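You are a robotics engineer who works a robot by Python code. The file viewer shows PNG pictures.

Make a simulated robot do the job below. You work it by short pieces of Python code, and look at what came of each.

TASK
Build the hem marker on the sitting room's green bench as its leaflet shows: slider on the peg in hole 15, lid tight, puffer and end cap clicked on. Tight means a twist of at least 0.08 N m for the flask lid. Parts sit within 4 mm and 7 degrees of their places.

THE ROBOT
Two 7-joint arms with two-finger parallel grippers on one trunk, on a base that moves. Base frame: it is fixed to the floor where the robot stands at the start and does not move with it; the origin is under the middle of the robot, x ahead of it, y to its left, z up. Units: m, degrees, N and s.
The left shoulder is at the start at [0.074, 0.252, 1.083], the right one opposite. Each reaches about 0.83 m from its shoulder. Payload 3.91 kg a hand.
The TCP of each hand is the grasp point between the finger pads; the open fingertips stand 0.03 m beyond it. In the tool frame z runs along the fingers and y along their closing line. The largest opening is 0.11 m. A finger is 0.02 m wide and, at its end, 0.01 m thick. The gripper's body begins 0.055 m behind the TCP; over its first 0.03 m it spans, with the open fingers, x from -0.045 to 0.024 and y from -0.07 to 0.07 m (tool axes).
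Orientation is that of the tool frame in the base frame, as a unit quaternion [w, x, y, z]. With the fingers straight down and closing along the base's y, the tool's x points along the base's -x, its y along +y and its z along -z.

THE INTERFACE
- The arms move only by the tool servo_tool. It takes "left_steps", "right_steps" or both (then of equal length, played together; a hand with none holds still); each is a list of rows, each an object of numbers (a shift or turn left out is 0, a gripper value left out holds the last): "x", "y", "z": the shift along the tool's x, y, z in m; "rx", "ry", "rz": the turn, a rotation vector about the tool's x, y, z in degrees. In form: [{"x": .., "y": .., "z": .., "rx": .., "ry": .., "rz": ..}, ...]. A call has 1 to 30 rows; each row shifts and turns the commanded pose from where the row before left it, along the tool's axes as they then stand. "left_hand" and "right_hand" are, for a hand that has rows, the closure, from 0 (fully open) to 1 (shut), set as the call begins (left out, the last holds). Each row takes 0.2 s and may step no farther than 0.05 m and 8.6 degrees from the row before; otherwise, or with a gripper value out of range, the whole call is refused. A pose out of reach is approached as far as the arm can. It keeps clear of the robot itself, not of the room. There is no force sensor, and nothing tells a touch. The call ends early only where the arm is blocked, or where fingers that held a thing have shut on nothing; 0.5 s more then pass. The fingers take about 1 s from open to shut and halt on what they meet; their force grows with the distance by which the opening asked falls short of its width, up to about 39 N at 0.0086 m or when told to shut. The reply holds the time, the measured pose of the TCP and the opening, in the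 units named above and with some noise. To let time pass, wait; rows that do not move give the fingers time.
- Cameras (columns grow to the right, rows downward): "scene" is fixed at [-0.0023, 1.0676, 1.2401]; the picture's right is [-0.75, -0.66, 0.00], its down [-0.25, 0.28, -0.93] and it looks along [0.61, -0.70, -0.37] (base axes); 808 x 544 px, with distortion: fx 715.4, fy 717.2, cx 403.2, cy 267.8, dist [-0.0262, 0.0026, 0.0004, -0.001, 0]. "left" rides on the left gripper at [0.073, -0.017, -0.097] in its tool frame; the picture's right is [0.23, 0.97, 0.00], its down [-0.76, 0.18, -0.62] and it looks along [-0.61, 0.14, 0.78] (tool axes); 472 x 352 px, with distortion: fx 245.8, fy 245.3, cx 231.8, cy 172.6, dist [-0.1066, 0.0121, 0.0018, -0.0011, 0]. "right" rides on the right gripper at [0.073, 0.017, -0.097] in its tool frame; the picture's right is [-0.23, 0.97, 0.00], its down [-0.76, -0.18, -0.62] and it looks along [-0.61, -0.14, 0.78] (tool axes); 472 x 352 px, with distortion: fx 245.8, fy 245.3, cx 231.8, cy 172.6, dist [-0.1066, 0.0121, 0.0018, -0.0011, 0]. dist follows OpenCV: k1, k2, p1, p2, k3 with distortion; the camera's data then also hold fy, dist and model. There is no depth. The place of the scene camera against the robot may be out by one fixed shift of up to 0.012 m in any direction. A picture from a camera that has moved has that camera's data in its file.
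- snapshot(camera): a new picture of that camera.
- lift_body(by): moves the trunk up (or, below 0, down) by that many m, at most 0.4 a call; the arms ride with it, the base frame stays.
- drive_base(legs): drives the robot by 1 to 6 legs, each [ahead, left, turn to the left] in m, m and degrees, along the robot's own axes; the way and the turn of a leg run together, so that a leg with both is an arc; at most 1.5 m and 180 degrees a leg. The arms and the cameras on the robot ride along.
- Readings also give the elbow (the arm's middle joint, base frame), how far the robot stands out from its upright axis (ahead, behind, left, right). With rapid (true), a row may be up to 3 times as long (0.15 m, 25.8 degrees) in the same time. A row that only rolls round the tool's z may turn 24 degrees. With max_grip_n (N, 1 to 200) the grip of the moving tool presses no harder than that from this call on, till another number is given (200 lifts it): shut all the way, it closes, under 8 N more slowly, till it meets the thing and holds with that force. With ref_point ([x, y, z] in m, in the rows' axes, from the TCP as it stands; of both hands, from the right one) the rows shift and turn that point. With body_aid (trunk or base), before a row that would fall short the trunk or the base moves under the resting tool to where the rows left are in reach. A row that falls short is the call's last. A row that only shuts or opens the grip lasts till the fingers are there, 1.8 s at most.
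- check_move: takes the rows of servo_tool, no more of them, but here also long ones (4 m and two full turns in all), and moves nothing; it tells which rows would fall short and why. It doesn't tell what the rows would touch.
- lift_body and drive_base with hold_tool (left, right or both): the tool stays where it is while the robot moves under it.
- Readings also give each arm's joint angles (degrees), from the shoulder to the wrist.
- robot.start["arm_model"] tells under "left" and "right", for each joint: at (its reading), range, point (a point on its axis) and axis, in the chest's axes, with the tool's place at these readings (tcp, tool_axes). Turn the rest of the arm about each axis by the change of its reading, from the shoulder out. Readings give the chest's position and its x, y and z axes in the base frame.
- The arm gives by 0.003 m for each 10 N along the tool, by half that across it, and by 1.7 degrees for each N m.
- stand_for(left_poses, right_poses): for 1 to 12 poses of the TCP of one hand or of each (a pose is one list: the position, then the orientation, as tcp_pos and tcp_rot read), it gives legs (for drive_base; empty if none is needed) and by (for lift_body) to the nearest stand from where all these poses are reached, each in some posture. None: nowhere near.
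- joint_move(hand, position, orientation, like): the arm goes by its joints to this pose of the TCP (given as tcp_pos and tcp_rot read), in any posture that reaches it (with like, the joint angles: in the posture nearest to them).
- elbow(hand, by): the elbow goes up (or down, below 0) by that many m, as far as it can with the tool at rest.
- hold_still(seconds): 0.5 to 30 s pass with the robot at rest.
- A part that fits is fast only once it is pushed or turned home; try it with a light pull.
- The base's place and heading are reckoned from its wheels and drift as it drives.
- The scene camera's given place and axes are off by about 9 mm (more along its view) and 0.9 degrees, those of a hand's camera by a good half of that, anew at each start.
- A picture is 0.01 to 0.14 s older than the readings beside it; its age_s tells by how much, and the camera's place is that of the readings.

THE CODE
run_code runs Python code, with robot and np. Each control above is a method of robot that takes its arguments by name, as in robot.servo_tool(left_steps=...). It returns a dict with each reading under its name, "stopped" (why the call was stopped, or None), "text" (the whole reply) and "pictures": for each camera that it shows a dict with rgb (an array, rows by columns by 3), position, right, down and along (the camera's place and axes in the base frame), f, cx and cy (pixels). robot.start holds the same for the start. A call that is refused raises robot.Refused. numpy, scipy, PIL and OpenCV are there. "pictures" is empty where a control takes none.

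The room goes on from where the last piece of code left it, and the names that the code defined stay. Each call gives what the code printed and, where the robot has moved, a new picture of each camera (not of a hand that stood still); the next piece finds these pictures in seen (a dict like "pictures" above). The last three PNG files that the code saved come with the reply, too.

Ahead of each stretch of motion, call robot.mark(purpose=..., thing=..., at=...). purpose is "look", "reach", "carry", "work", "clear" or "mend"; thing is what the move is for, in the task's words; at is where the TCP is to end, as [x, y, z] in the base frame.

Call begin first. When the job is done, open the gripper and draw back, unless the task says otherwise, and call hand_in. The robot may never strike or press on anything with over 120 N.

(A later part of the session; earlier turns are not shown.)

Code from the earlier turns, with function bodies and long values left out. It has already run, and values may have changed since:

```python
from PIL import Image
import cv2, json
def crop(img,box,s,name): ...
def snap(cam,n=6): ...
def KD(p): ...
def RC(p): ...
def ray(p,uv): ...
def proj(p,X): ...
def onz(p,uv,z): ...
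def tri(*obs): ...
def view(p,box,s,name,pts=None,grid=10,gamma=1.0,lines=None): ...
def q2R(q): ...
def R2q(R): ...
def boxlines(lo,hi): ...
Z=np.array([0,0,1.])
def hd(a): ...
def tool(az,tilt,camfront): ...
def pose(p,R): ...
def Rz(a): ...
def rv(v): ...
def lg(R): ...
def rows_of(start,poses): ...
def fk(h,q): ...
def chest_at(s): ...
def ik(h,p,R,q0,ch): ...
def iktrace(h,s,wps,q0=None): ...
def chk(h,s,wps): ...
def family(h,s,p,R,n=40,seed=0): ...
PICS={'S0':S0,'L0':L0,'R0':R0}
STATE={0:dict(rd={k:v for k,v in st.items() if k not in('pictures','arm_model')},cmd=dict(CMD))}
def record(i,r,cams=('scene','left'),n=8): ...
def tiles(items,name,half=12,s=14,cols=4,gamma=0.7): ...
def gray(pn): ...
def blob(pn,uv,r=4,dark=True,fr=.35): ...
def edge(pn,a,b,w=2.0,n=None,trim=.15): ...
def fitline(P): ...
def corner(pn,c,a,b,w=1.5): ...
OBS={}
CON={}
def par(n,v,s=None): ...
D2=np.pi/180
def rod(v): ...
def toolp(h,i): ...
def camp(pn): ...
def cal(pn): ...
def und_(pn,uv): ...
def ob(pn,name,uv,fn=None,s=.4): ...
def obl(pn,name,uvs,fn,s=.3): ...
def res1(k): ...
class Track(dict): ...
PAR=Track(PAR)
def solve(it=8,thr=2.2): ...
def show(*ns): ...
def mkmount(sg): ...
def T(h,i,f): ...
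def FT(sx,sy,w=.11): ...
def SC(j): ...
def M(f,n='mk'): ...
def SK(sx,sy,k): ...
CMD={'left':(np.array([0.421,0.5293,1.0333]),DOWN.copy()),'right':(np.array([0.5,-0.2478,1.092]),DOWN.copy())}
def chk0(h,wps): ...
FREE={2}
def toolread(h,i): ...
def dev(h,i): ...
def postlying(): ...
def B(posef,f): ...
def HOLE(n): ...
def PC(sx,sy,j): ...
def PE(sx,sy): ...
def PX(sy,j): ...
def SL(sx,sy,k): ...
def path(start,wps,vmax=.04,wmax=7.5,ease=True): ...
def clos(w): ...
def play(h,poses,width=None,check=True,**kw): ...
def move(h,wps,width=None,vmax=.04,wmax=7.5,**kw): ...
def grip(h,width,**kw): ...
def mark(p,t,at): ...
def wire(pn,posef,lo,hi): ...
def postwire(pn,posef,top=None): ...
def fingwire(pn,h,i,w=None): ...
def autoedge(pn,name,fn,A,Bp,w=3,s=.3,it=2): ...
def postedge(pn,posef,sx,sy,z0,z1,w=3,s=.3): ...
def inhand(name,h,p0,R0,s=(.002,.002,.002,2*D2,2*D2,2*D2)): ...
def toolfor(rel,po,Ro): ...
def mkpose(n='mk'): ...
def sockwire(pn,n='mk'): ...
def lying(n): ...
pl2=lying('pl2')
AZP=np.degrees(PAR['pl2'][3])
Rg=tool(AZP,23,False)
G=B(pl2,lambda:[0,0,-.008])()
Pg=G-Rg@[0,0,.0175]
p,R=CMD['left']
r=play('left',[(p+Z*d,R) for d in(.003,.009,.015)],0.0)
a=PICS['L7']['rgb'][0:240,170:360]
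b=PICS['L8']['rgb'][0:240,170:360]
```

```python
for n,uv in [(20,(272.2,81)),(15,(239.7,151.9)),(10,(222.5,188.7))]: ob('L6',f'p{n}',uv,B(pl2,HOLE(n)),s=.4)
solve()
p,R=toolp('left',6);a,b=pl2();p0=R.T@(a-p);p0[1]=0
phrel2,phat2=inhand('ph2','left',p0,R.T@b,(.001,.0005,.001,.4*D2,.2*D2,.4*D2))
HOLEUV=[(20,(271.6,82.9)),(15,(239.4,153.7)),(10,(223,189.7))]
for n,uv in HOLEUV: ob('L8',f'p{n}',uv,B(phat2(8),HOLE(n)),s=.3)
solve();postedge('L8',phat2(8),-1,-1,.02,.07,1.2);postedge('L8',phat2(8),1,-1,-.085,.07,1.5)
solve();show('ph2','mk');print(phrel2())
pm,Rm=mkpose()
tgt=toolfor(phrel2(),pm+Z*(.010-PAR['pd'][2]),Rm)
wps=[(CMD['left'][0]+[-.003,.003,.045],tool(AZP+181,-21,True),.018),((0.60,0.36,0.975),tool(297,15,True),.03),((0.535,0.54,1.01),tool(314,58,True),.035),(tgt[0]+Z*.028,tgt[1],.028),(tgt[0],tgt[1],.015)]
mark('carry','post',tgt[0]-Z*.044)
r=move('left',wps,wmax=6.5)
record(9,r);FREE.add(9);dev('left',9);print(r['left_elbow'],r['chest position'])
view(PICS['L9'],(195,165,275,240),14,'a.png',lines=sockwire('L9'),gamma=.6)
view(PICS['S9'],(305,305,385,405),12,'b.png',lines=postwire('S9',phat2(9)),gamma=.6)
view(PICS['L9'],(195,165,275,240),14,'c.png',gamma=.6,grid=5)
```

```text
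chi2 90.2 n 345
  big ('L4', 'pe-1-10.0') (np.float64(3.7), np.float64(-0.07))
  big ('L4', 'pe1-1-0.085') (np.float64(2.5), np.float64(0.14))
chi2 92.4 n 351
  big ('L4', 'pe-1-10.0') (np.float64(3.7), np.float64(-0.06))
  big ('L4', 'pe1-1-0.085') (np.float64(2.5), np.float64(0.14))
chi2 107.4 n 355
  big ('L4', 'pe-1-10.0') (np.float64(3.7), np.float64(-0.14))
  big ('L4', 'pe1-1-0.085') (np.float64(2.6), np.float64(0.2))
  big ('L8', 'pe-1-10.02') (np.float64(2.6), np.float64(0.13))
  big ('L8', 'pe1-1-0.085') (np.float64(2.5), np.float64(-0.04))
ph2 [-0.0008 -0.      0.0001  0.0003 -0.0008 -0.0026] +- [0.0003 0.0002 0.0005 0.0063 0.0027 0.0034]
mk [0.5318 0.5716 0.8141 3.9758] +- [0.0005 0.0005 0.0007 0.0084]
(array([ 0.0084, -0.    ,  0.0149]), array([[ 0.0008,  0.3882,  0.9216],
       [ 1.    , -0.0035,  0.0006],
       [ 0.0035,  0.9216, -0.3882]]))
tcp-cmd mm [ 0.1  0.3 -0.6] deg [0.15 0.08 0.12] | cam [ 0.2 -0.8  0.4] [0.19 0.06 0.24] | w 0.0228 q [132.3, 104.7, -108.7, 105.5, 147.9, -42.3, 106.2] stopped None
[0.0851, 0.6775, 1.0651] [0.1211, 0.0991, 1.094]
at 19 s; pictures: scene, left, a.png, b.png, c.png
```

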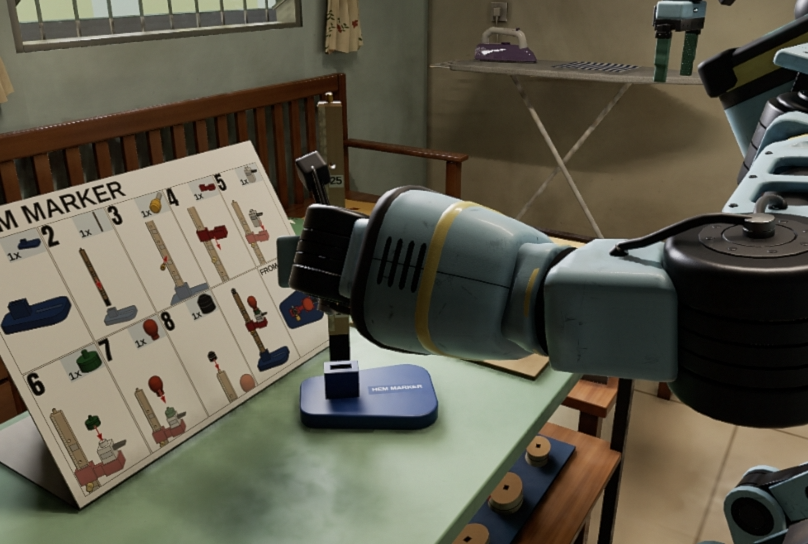

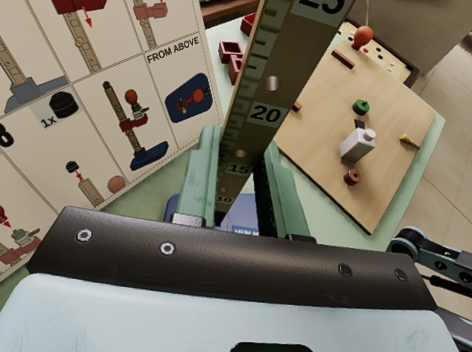

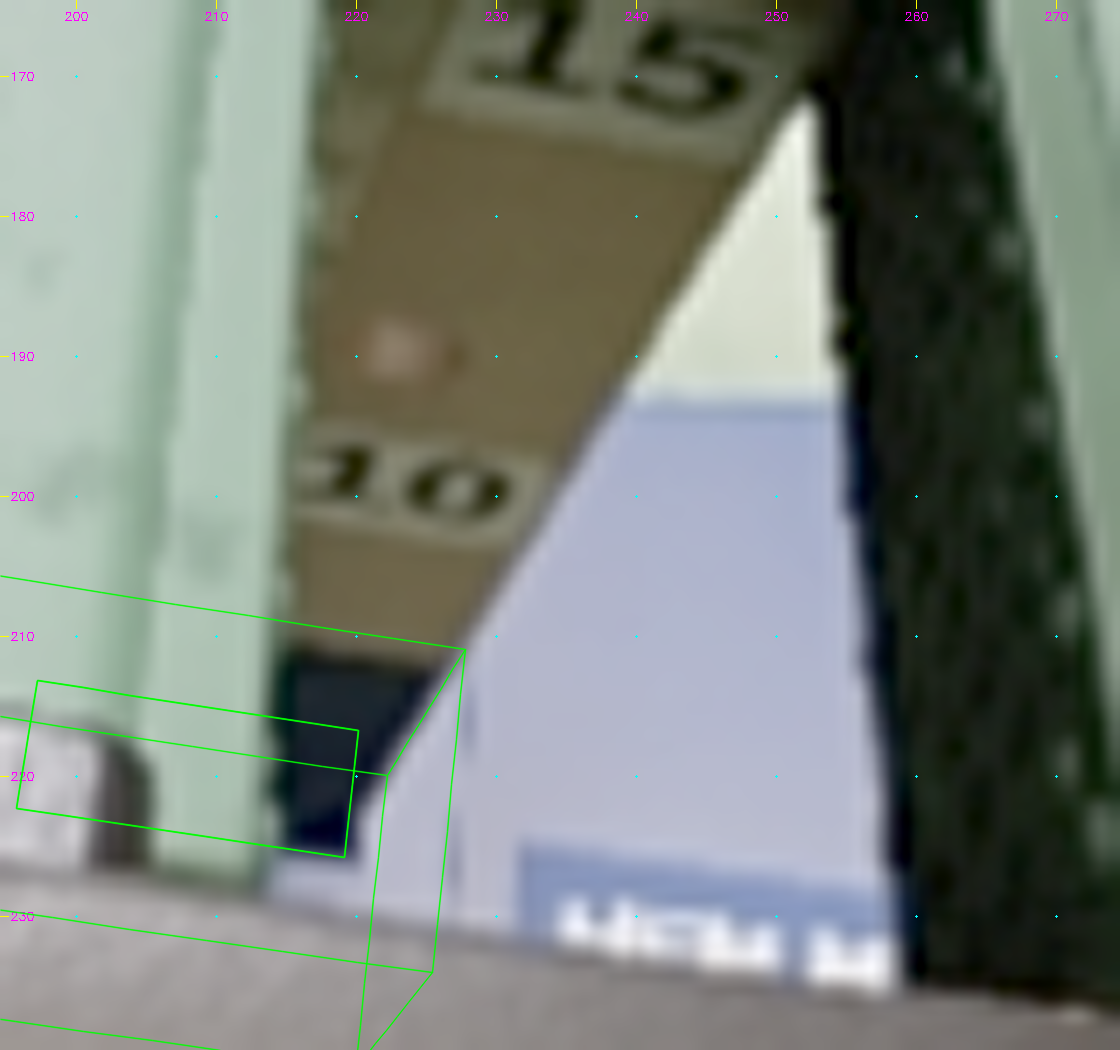

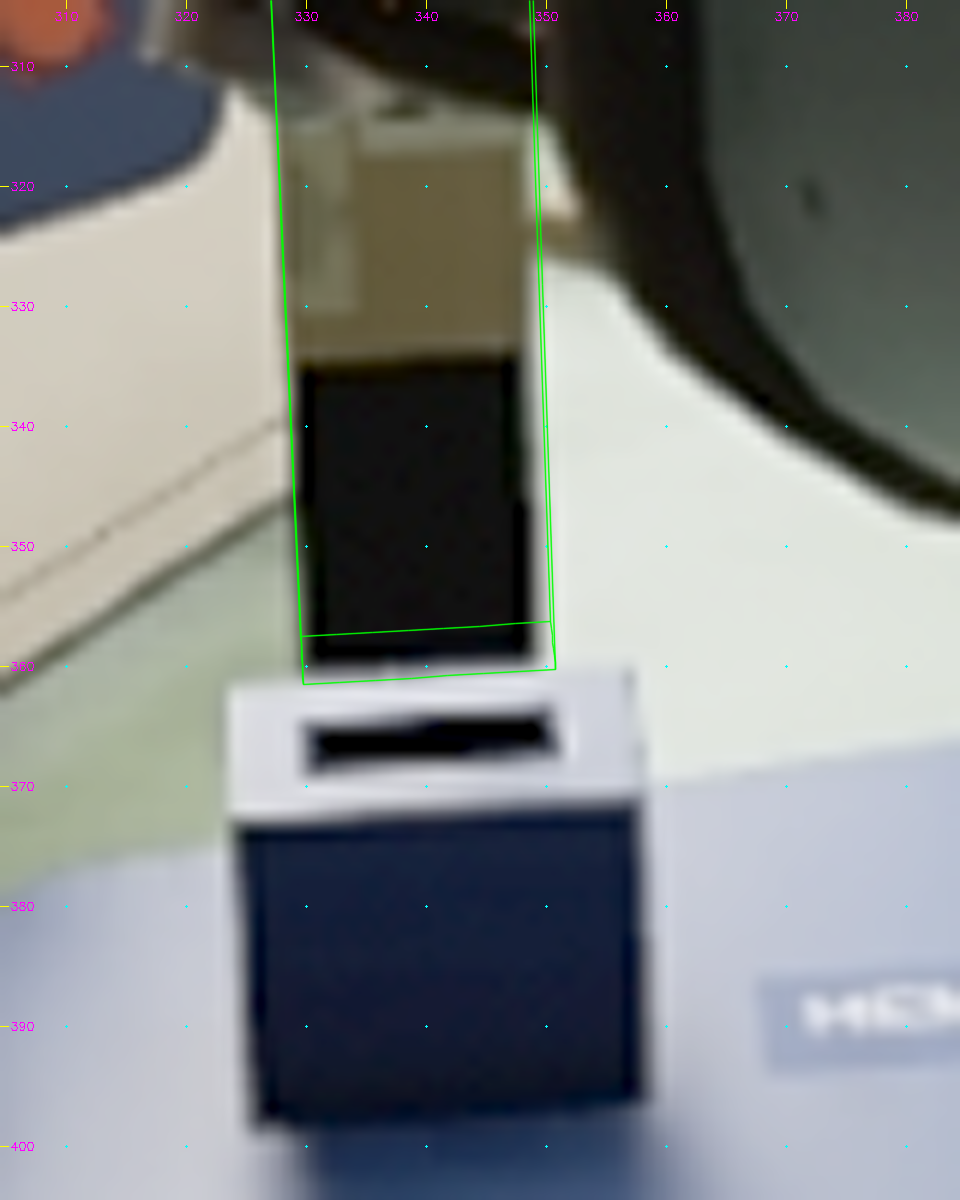

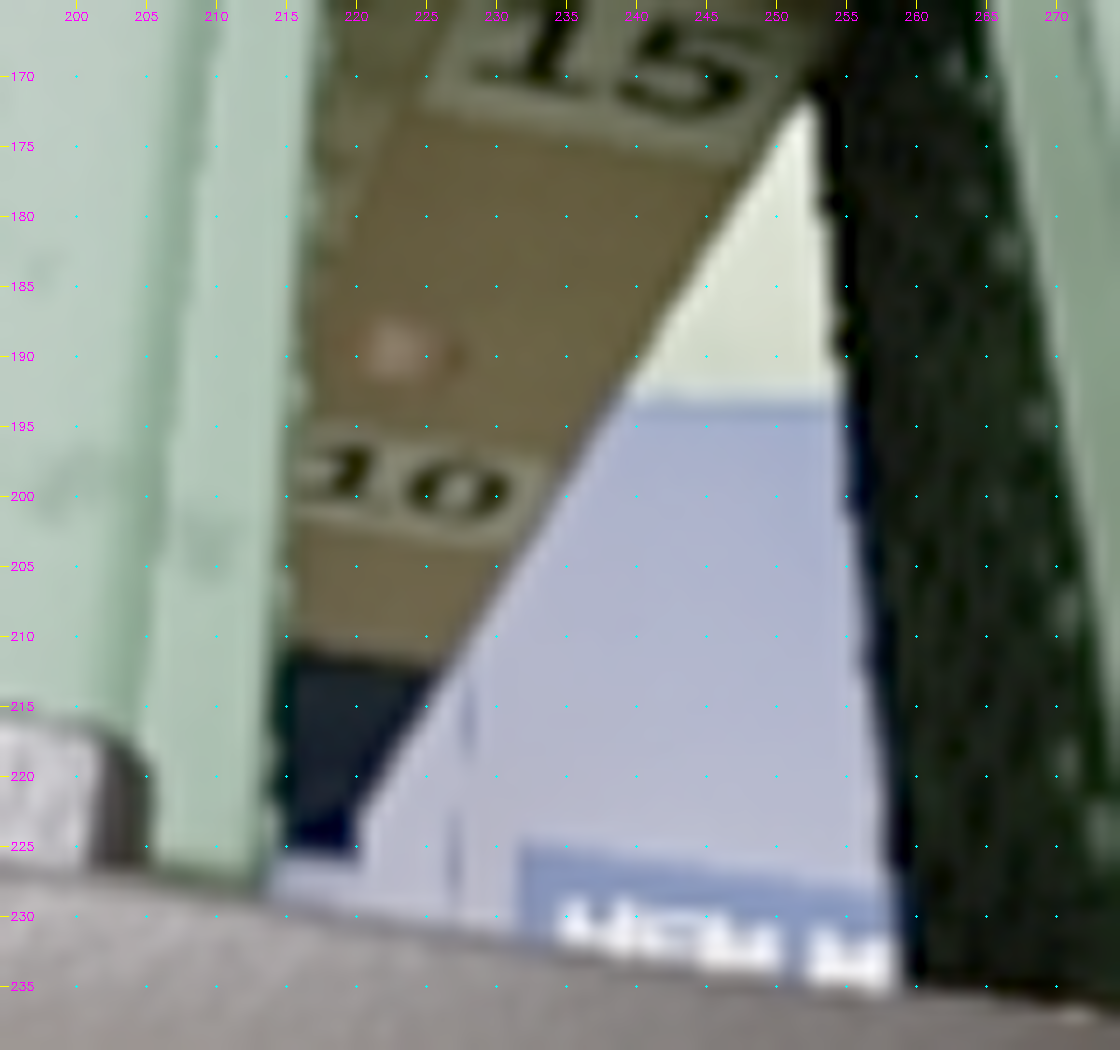

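```python
for k in [('L4','pe-1-10.0')]: del OBS[k]
for n,uv in HOLEUV: ob('L9',f'p{n}',uv,B(phat2(9),HOLE(n)),s=.4)
postedge('L9',phat2(9),1,-1,-.085,-.03,1.5)
e=[postedge('S9',phat2(9),-1,1,-.125,-.08,1.5,s=.2),postedge('S9',phat2(9),1,-1,-.125,-.08,2,s=.2)]
obl('S9','pblack',edge('S9',(329,334.7),(348,333.8)),B(phat2(9),PX(-1,3)))
ob('L9','ski',(220.0,225.9),M(SK(1,-1,'i')),s=.3)
obl('L9','sko',np.array([(228.1,216),(227,226)]),M(lambda:[SK(1,-1,'o')(),SK(1,1,'o')()]),s=.4)
for nm,a,b in [('l',(-1,-1,'o'),(-1,-1,'b')),('r',(1,-1,'o'),(1,-1,'b')),('t',(-1,-1,'o'),(1,-1,'o'))]:
    f=M(lambda a=a,b=b:[SK(*a)(),SK(*b)()]);e.append(autoedge('S9','sk'+nm,f,*f(),w=1.5,s=.2))
c=cal('L9')
tiles([('L9',proj(c,PAR[k])[0],k) for k in('brown','neck','boardNL','boardNR')]+[('L9',(361,105),'lid'),('L9',(362,38),'puffer'),('L9',(409,142),'peg'),('S9',(329,100),'top'),('S9',(332,165),'h25'),('L9',(271.6,82.9),'p20'),('L5',(457,52),'peg'),('L0',(38,80),'peg')],'a.png',half=16,s=11)
view(PICS['S9'],(305,305,385,405),12,'b.png',pts=np.vstack(e),gamma=.6)
view(PICS['L9'],(0,0,230,230),5,'c.png',gamma=.7,grid=0)
solve();show('mk','sk','ph2','nleft9','pd')
def relm(posef,pt,n='mk'):
    pm,Rm=mkpose(n);p,R=posef();return np.round(Rm.T@(p+R@pt-pm)*1000,2),np.round(np.degrees(lg(Rm.T@R)),2)
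print(relm(phat2(9),[0,0,PAR['pd'][2]]))
```

```text
chi2 106.0 n 377
  big ('L4', 'pe1-1-0.085') (np.float64(2.7), np.float64(0.27))
  big ('L8', 'pe-1-10.02') (np.float64(2.6), np.float64(0.06))
  big ('L8', 'pe1-1-0.085') (np.float64(2.5), np.float64(0.08))
mk [0.5316 0.5713 0.814  3.9773] +- [0.0004 0.0004 0.0005 0.0074]
sk [0.0197 0.0126 0.0123 0.0049 0.034 ] +- [0.0001 0.0002 0.0002 0.0002 0.0004]
ph2 [-0.0005 -0.0001 -0.0002 -0.0044  0.0016 -0.002 ] +- [0.0003 0.0001 0.0005 0.0059 0.0025 0.0032]
nleft9 [ 0.0003  0.0003  0.0001  0.0001 -0.      0.0007] +- [0.0004 0.0004 0.0004 0.0017 0.0017 0.0016]
pd [ 0.0119  0.0047 -0.129  -0.0953  0.1592] +- [0.0001 0.0002 0.0009 0.0003 0.0009]
(array([-0.88,  0.14, 10.51]), array([ 0.03,  0.02, -0.24]))
at 19 s; pictures: a.png, b.png, c.png
```

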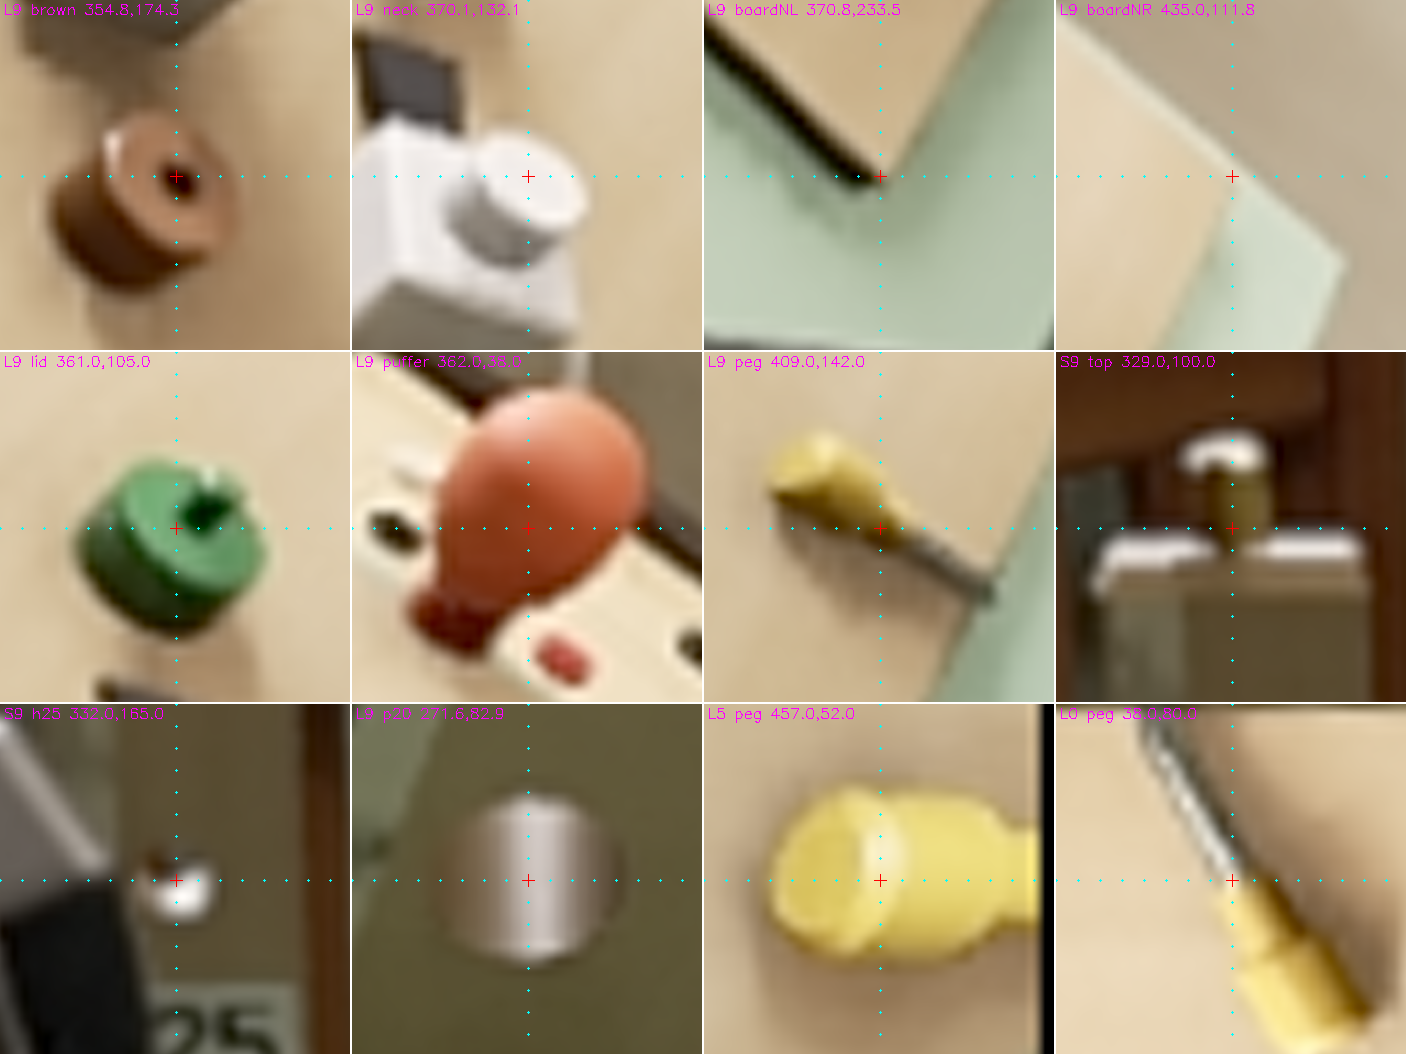

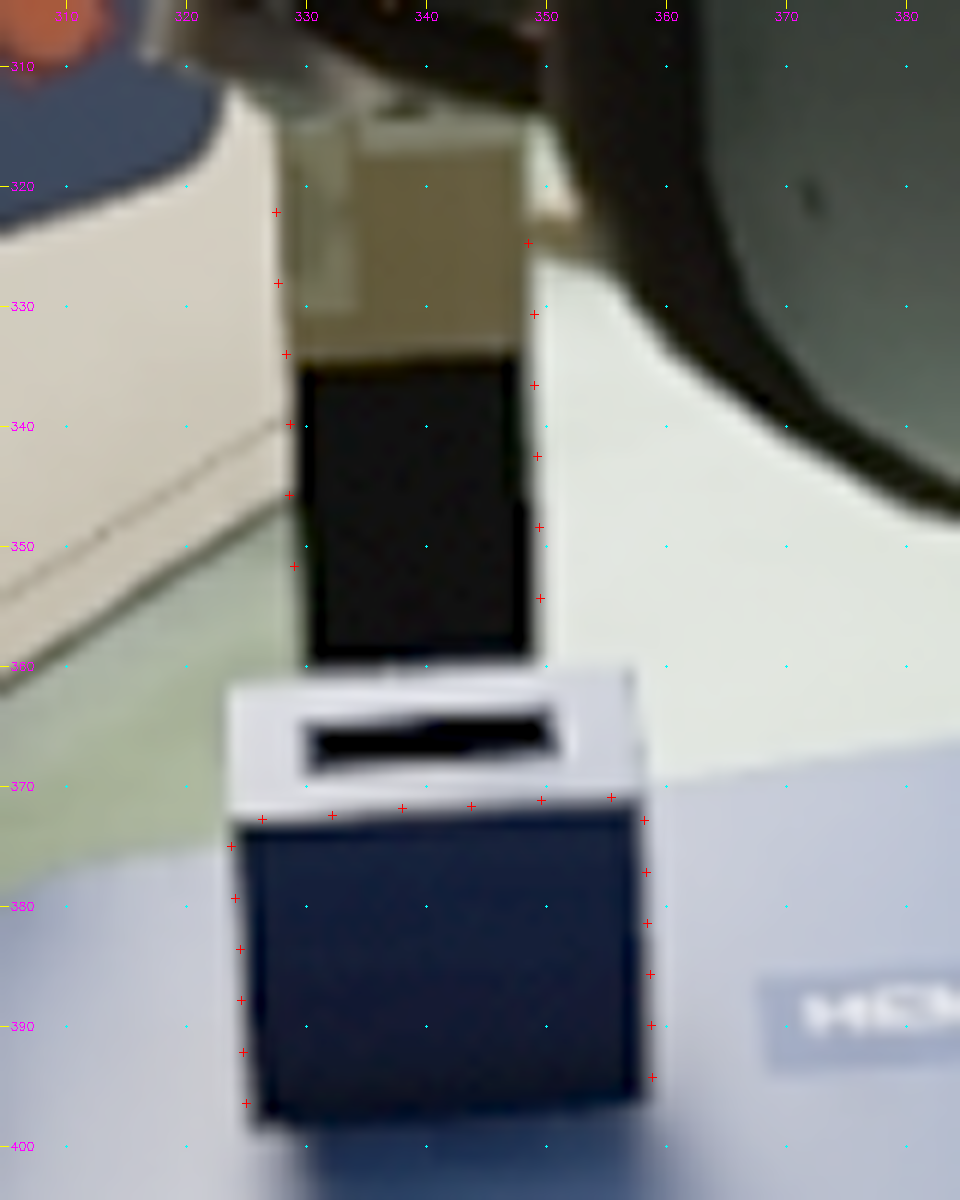

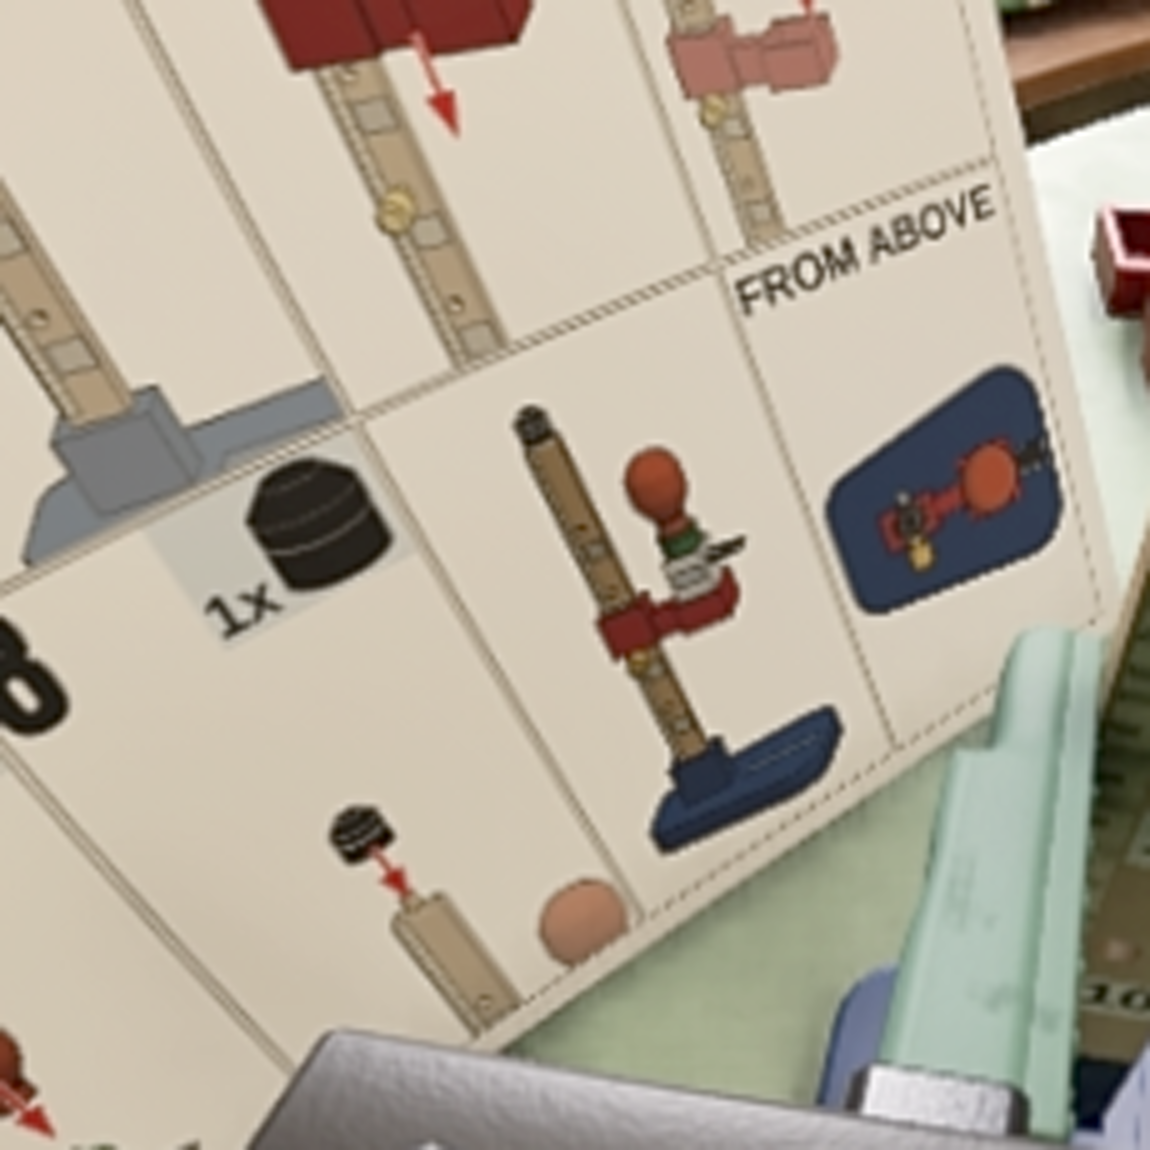

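```python
ob('L9','brown',(355.1,174.7),s=.3);ob('L9','neck',(370.4,132.6),s=.5);ob('L9','boardNL',(371.2,233.8),s=.4);ob('L9','boardNR',(435.4,112.2),s=.5)
pm,Rm=mkpose();Xm,Ym=Rm[:,0],Rm[:,1]
p,R=CMD['left'];p=p+Xm*.00088-Ym*.0001
r=play('left',[(p-Z*d,R) for d in(.003,.007,.010,.012,.014,.0165)])
record(10,r);dev('left',10)
def pair(pa,pb,box,s,name,gamma=.7):
    x0,y0,x1,y1=box;a=np.hstack([PICS[k]['rgb'][y0:y1,x0:x1] for k in(pa,pb)]);a=(255*(a/255.)**gamma).astype(np.uint8)
    Image.fromarray(cv2.resize(a,None,fx=s,fy=s,interpolation=cv2.INTER_CUBIC)).save(name)
def shift(pa,pb,uv,half=8,guess=(0,0),search=8):
    u,v=int(round(uv[0])),int(round(uv[1]));g0,g1=int(guess[0]),int(guess[1]);A=gray(pa).astype(np.float32);Bm=gray(pb).astype(np.float32)
    up=lambda x:cv2.resize(x,None,fx=10,fy=10,interpolation=cv2.INTER_CUBIC)
    t=up(A[v-half:v+half+1,u-half:u+half+1]);s=up(Bm[v+g1-half-search:v+g1+half+search+1,u+g0-half-search:u+g0+half+search+1])
    m=cv2.matchTemplate(s,t,cv2.TM_CCOEFF_NORMED);_,mx,_,l=cv2.minMaxLoc(m);return round(l[0]/10-search+g0,1),round(l[1]/10-search+g1,1),round(mx,3)
print('inhand',shift('L9','L10',(266,114),12),shift('L9','L10',(225,200),5),'base',shift('S9','S10',(397,389),10),'top',shift('S9','S10',(329,101),8,(0,14)))
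pair('S9','S10',(295,290,375,410),9,'a.png');pair('L9','L10',(200,170,270,240),10,'b.png')
```

```text
tcp-cmd mm [-1.4  0.3  0.8] deg [ 0.38 -0.11  0.32] | cam [ 0.8 -0.4 -0.7] [ 0.38 -0.22  0.31] | w 0.0228 q [132.1, 104.6, -111.4, 105.4, 149.9, -40.7, 102.4] stopped None
inhand (0.0, 0.0, 0.999) (0.0, 0.0, 0.995) base (0.0, 0.0, 0.999) top (3.4, 17.6, 0.968)
at 21 s; pictures: scene, left, a.png, b.png
```

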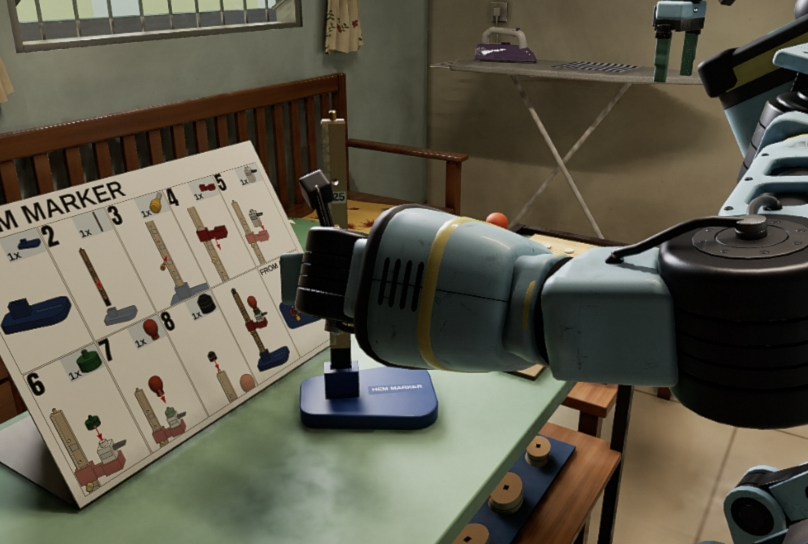

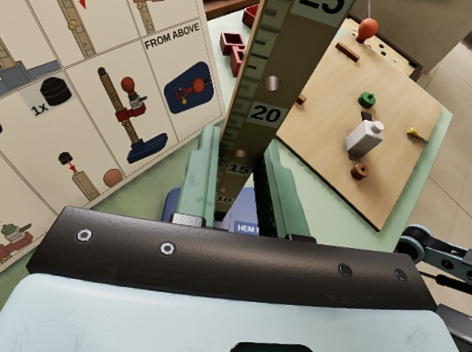

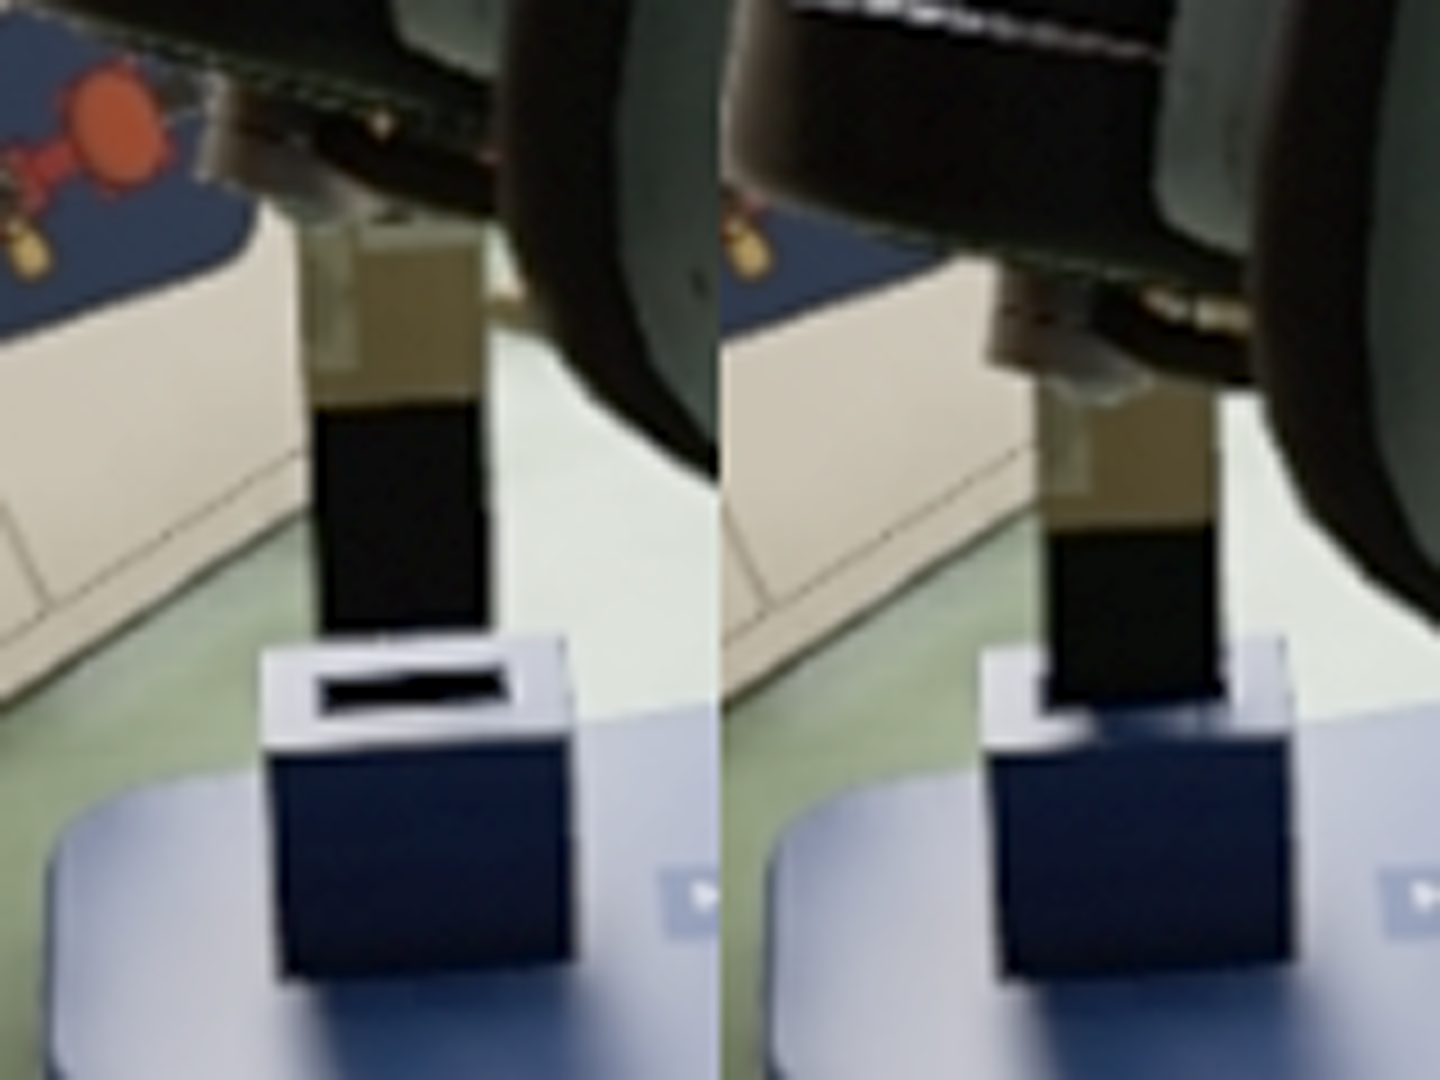

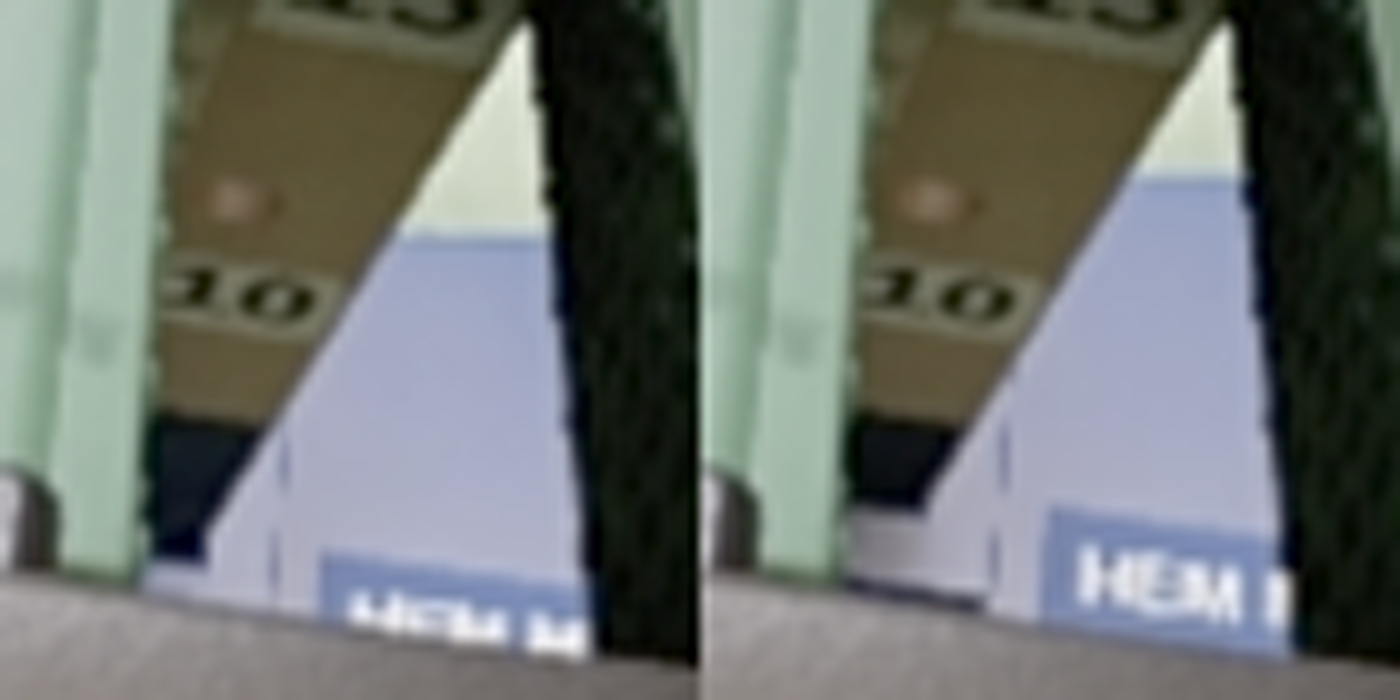

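```python
p,R=CMD['left']
mark('work','post',p-Z*.030)
r=play('left',[(p-Z*d,R) for d in(.004,.010,.016,.022,.026,.0285,.0305)])
record(11,r);dev('left',11)
print('inhand',shift('L9','L11',(266,114),12),shift('L9','L11',(225,200),5),'base',shift('S9','S11',(310,420),10),'top',shift('S9','S11',(329,101),8,(4,46)))
top=B(phat2(9),lambda:[0,0,.16])();c=cal('S9');print([(d,np.diff(proj(c,[top,top-Z*d+Xm*.0009]),axis=0)) for d in(.0165,.044,.047)])
pair('S10','S11',(295,290,375,410),9,'a.png');pair('L10','L11',(200,170,270,240),10,'b.png')
```

```text
tcp-cmd mm [-0.5 -0.7  4.6] deg [ 0.42 -0.19  0.2 ] | cam [ 0.2 -0.3  4. ] [ 0.3  -0.31  0.42] | w 0.0228 q [135.1, 103.9, -118.4, 104.0, 153.0, -39.1, 96.7] stopped None
inhand (0.0, -0.1, 0.997) (-0.1, 0.1, 0.986) base (0.1, 0.0, 0.999) top (4.5, 43.6, 0.962)
[(0.0165, array([[ 1.5624, 16.4668]])), (0.044, array([[ 2.6443, 43.3516]])), (0.047, array([[ 2.7607, 46.2404]]))]
at 22 s; pictures: scene, left, a.png, b.png
```

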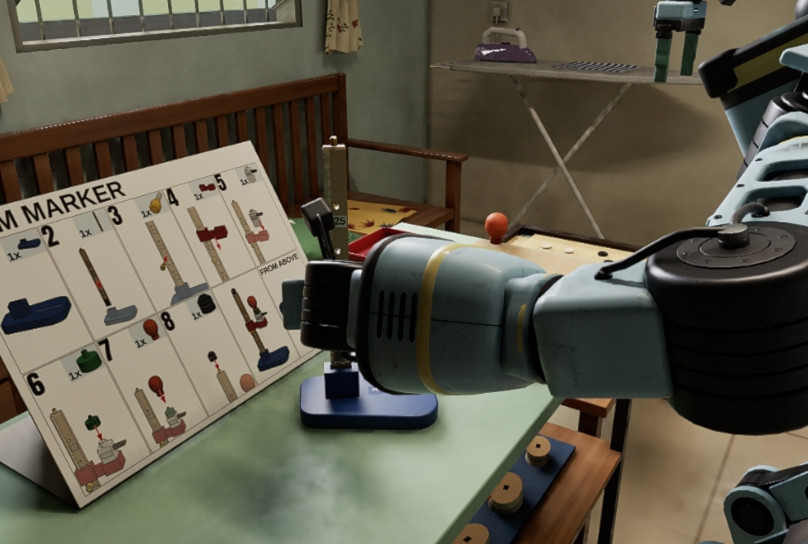

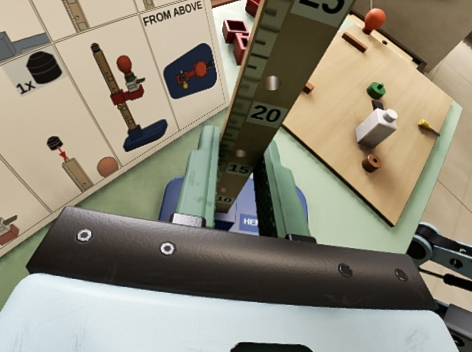

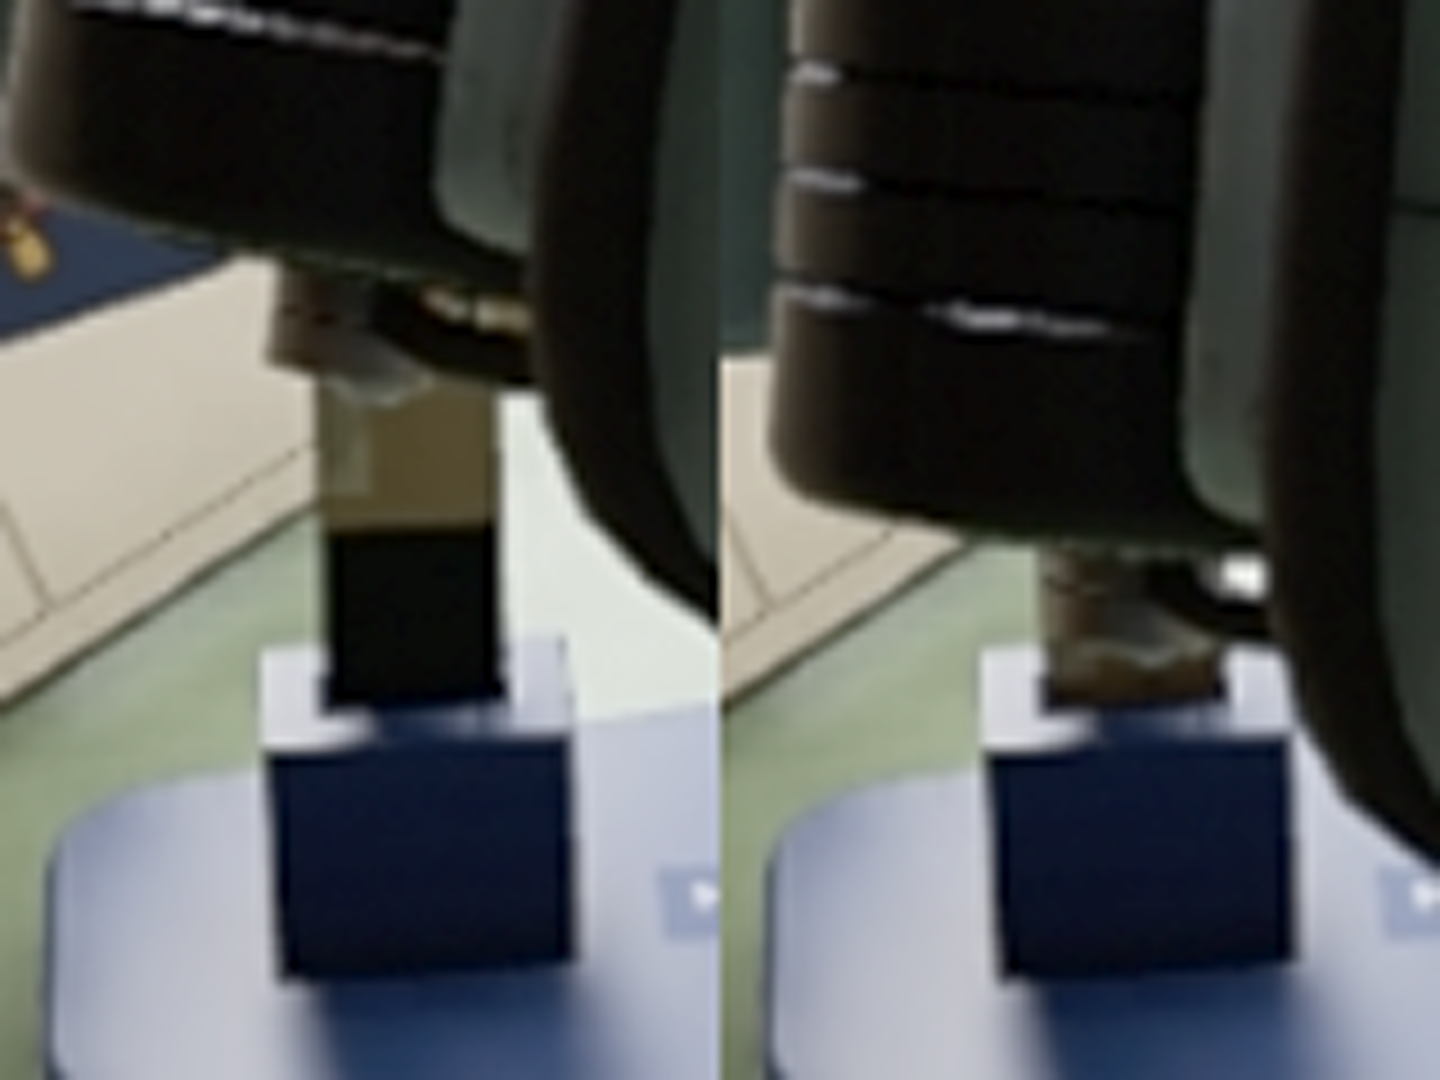

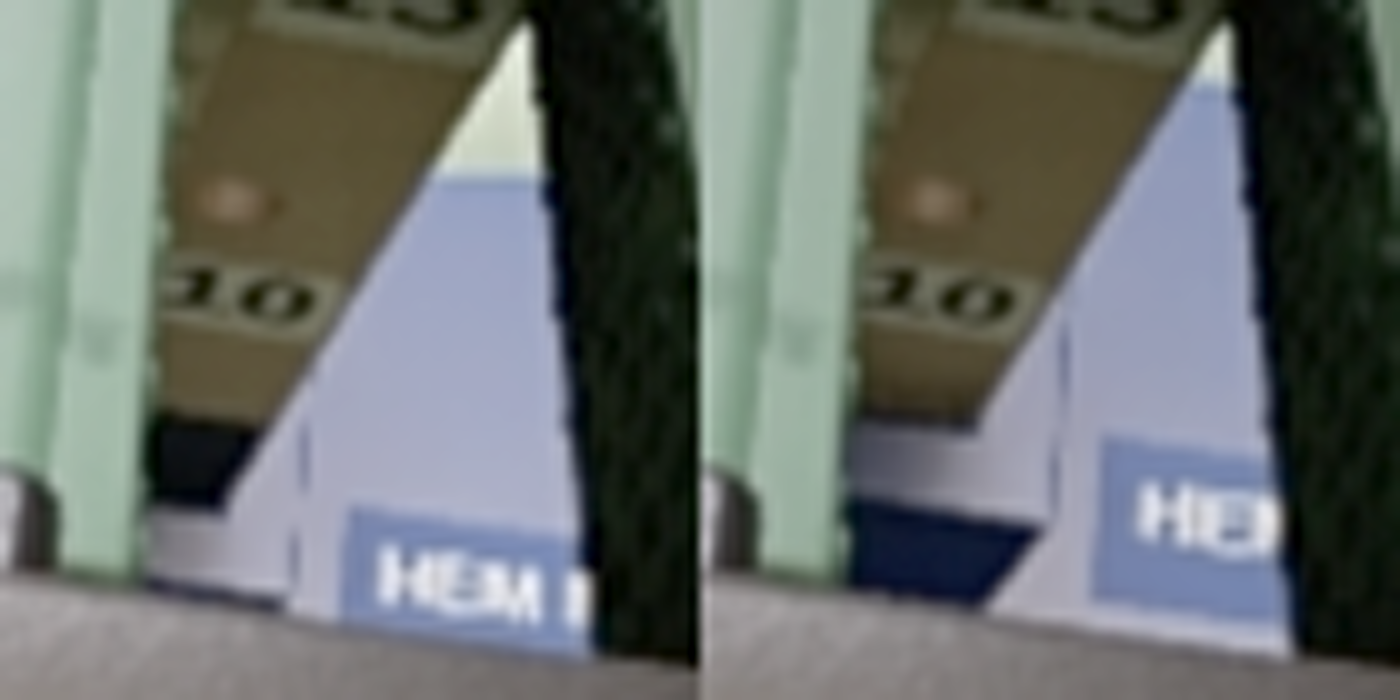

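```python
toolp('left',11);toolp('left',10)
tiles([('S0',(581,300),'peg'),('L0',(39,80),'peg'),('L5',(455,52),'peg'),('L9',(409,142),'peg'),('L11',(429,127),'peg'),('L11',(376,143),'x')],'a.png',half=22,s=11,cols=3,gamma=.8)
print(tri((cal('S0'),(581,300.2)),(cal('L0'),(38.6,80.6)),(cal('L9'),(411,142.8))))
print(tri((cal('S0'),(597.5,303.5)),(cal('L0'),(30,65)),(cal('L9'),(419.3,148))))
```

```text
(array([0.4453, 0.1473, 0.7758]), [0.0003, 0.0023, 0.0024])
(array([0.4252, 0.133 , 0.7713]), [0.0003, 0.001, 0.0009])
at 22 s; pictures: a.png
```

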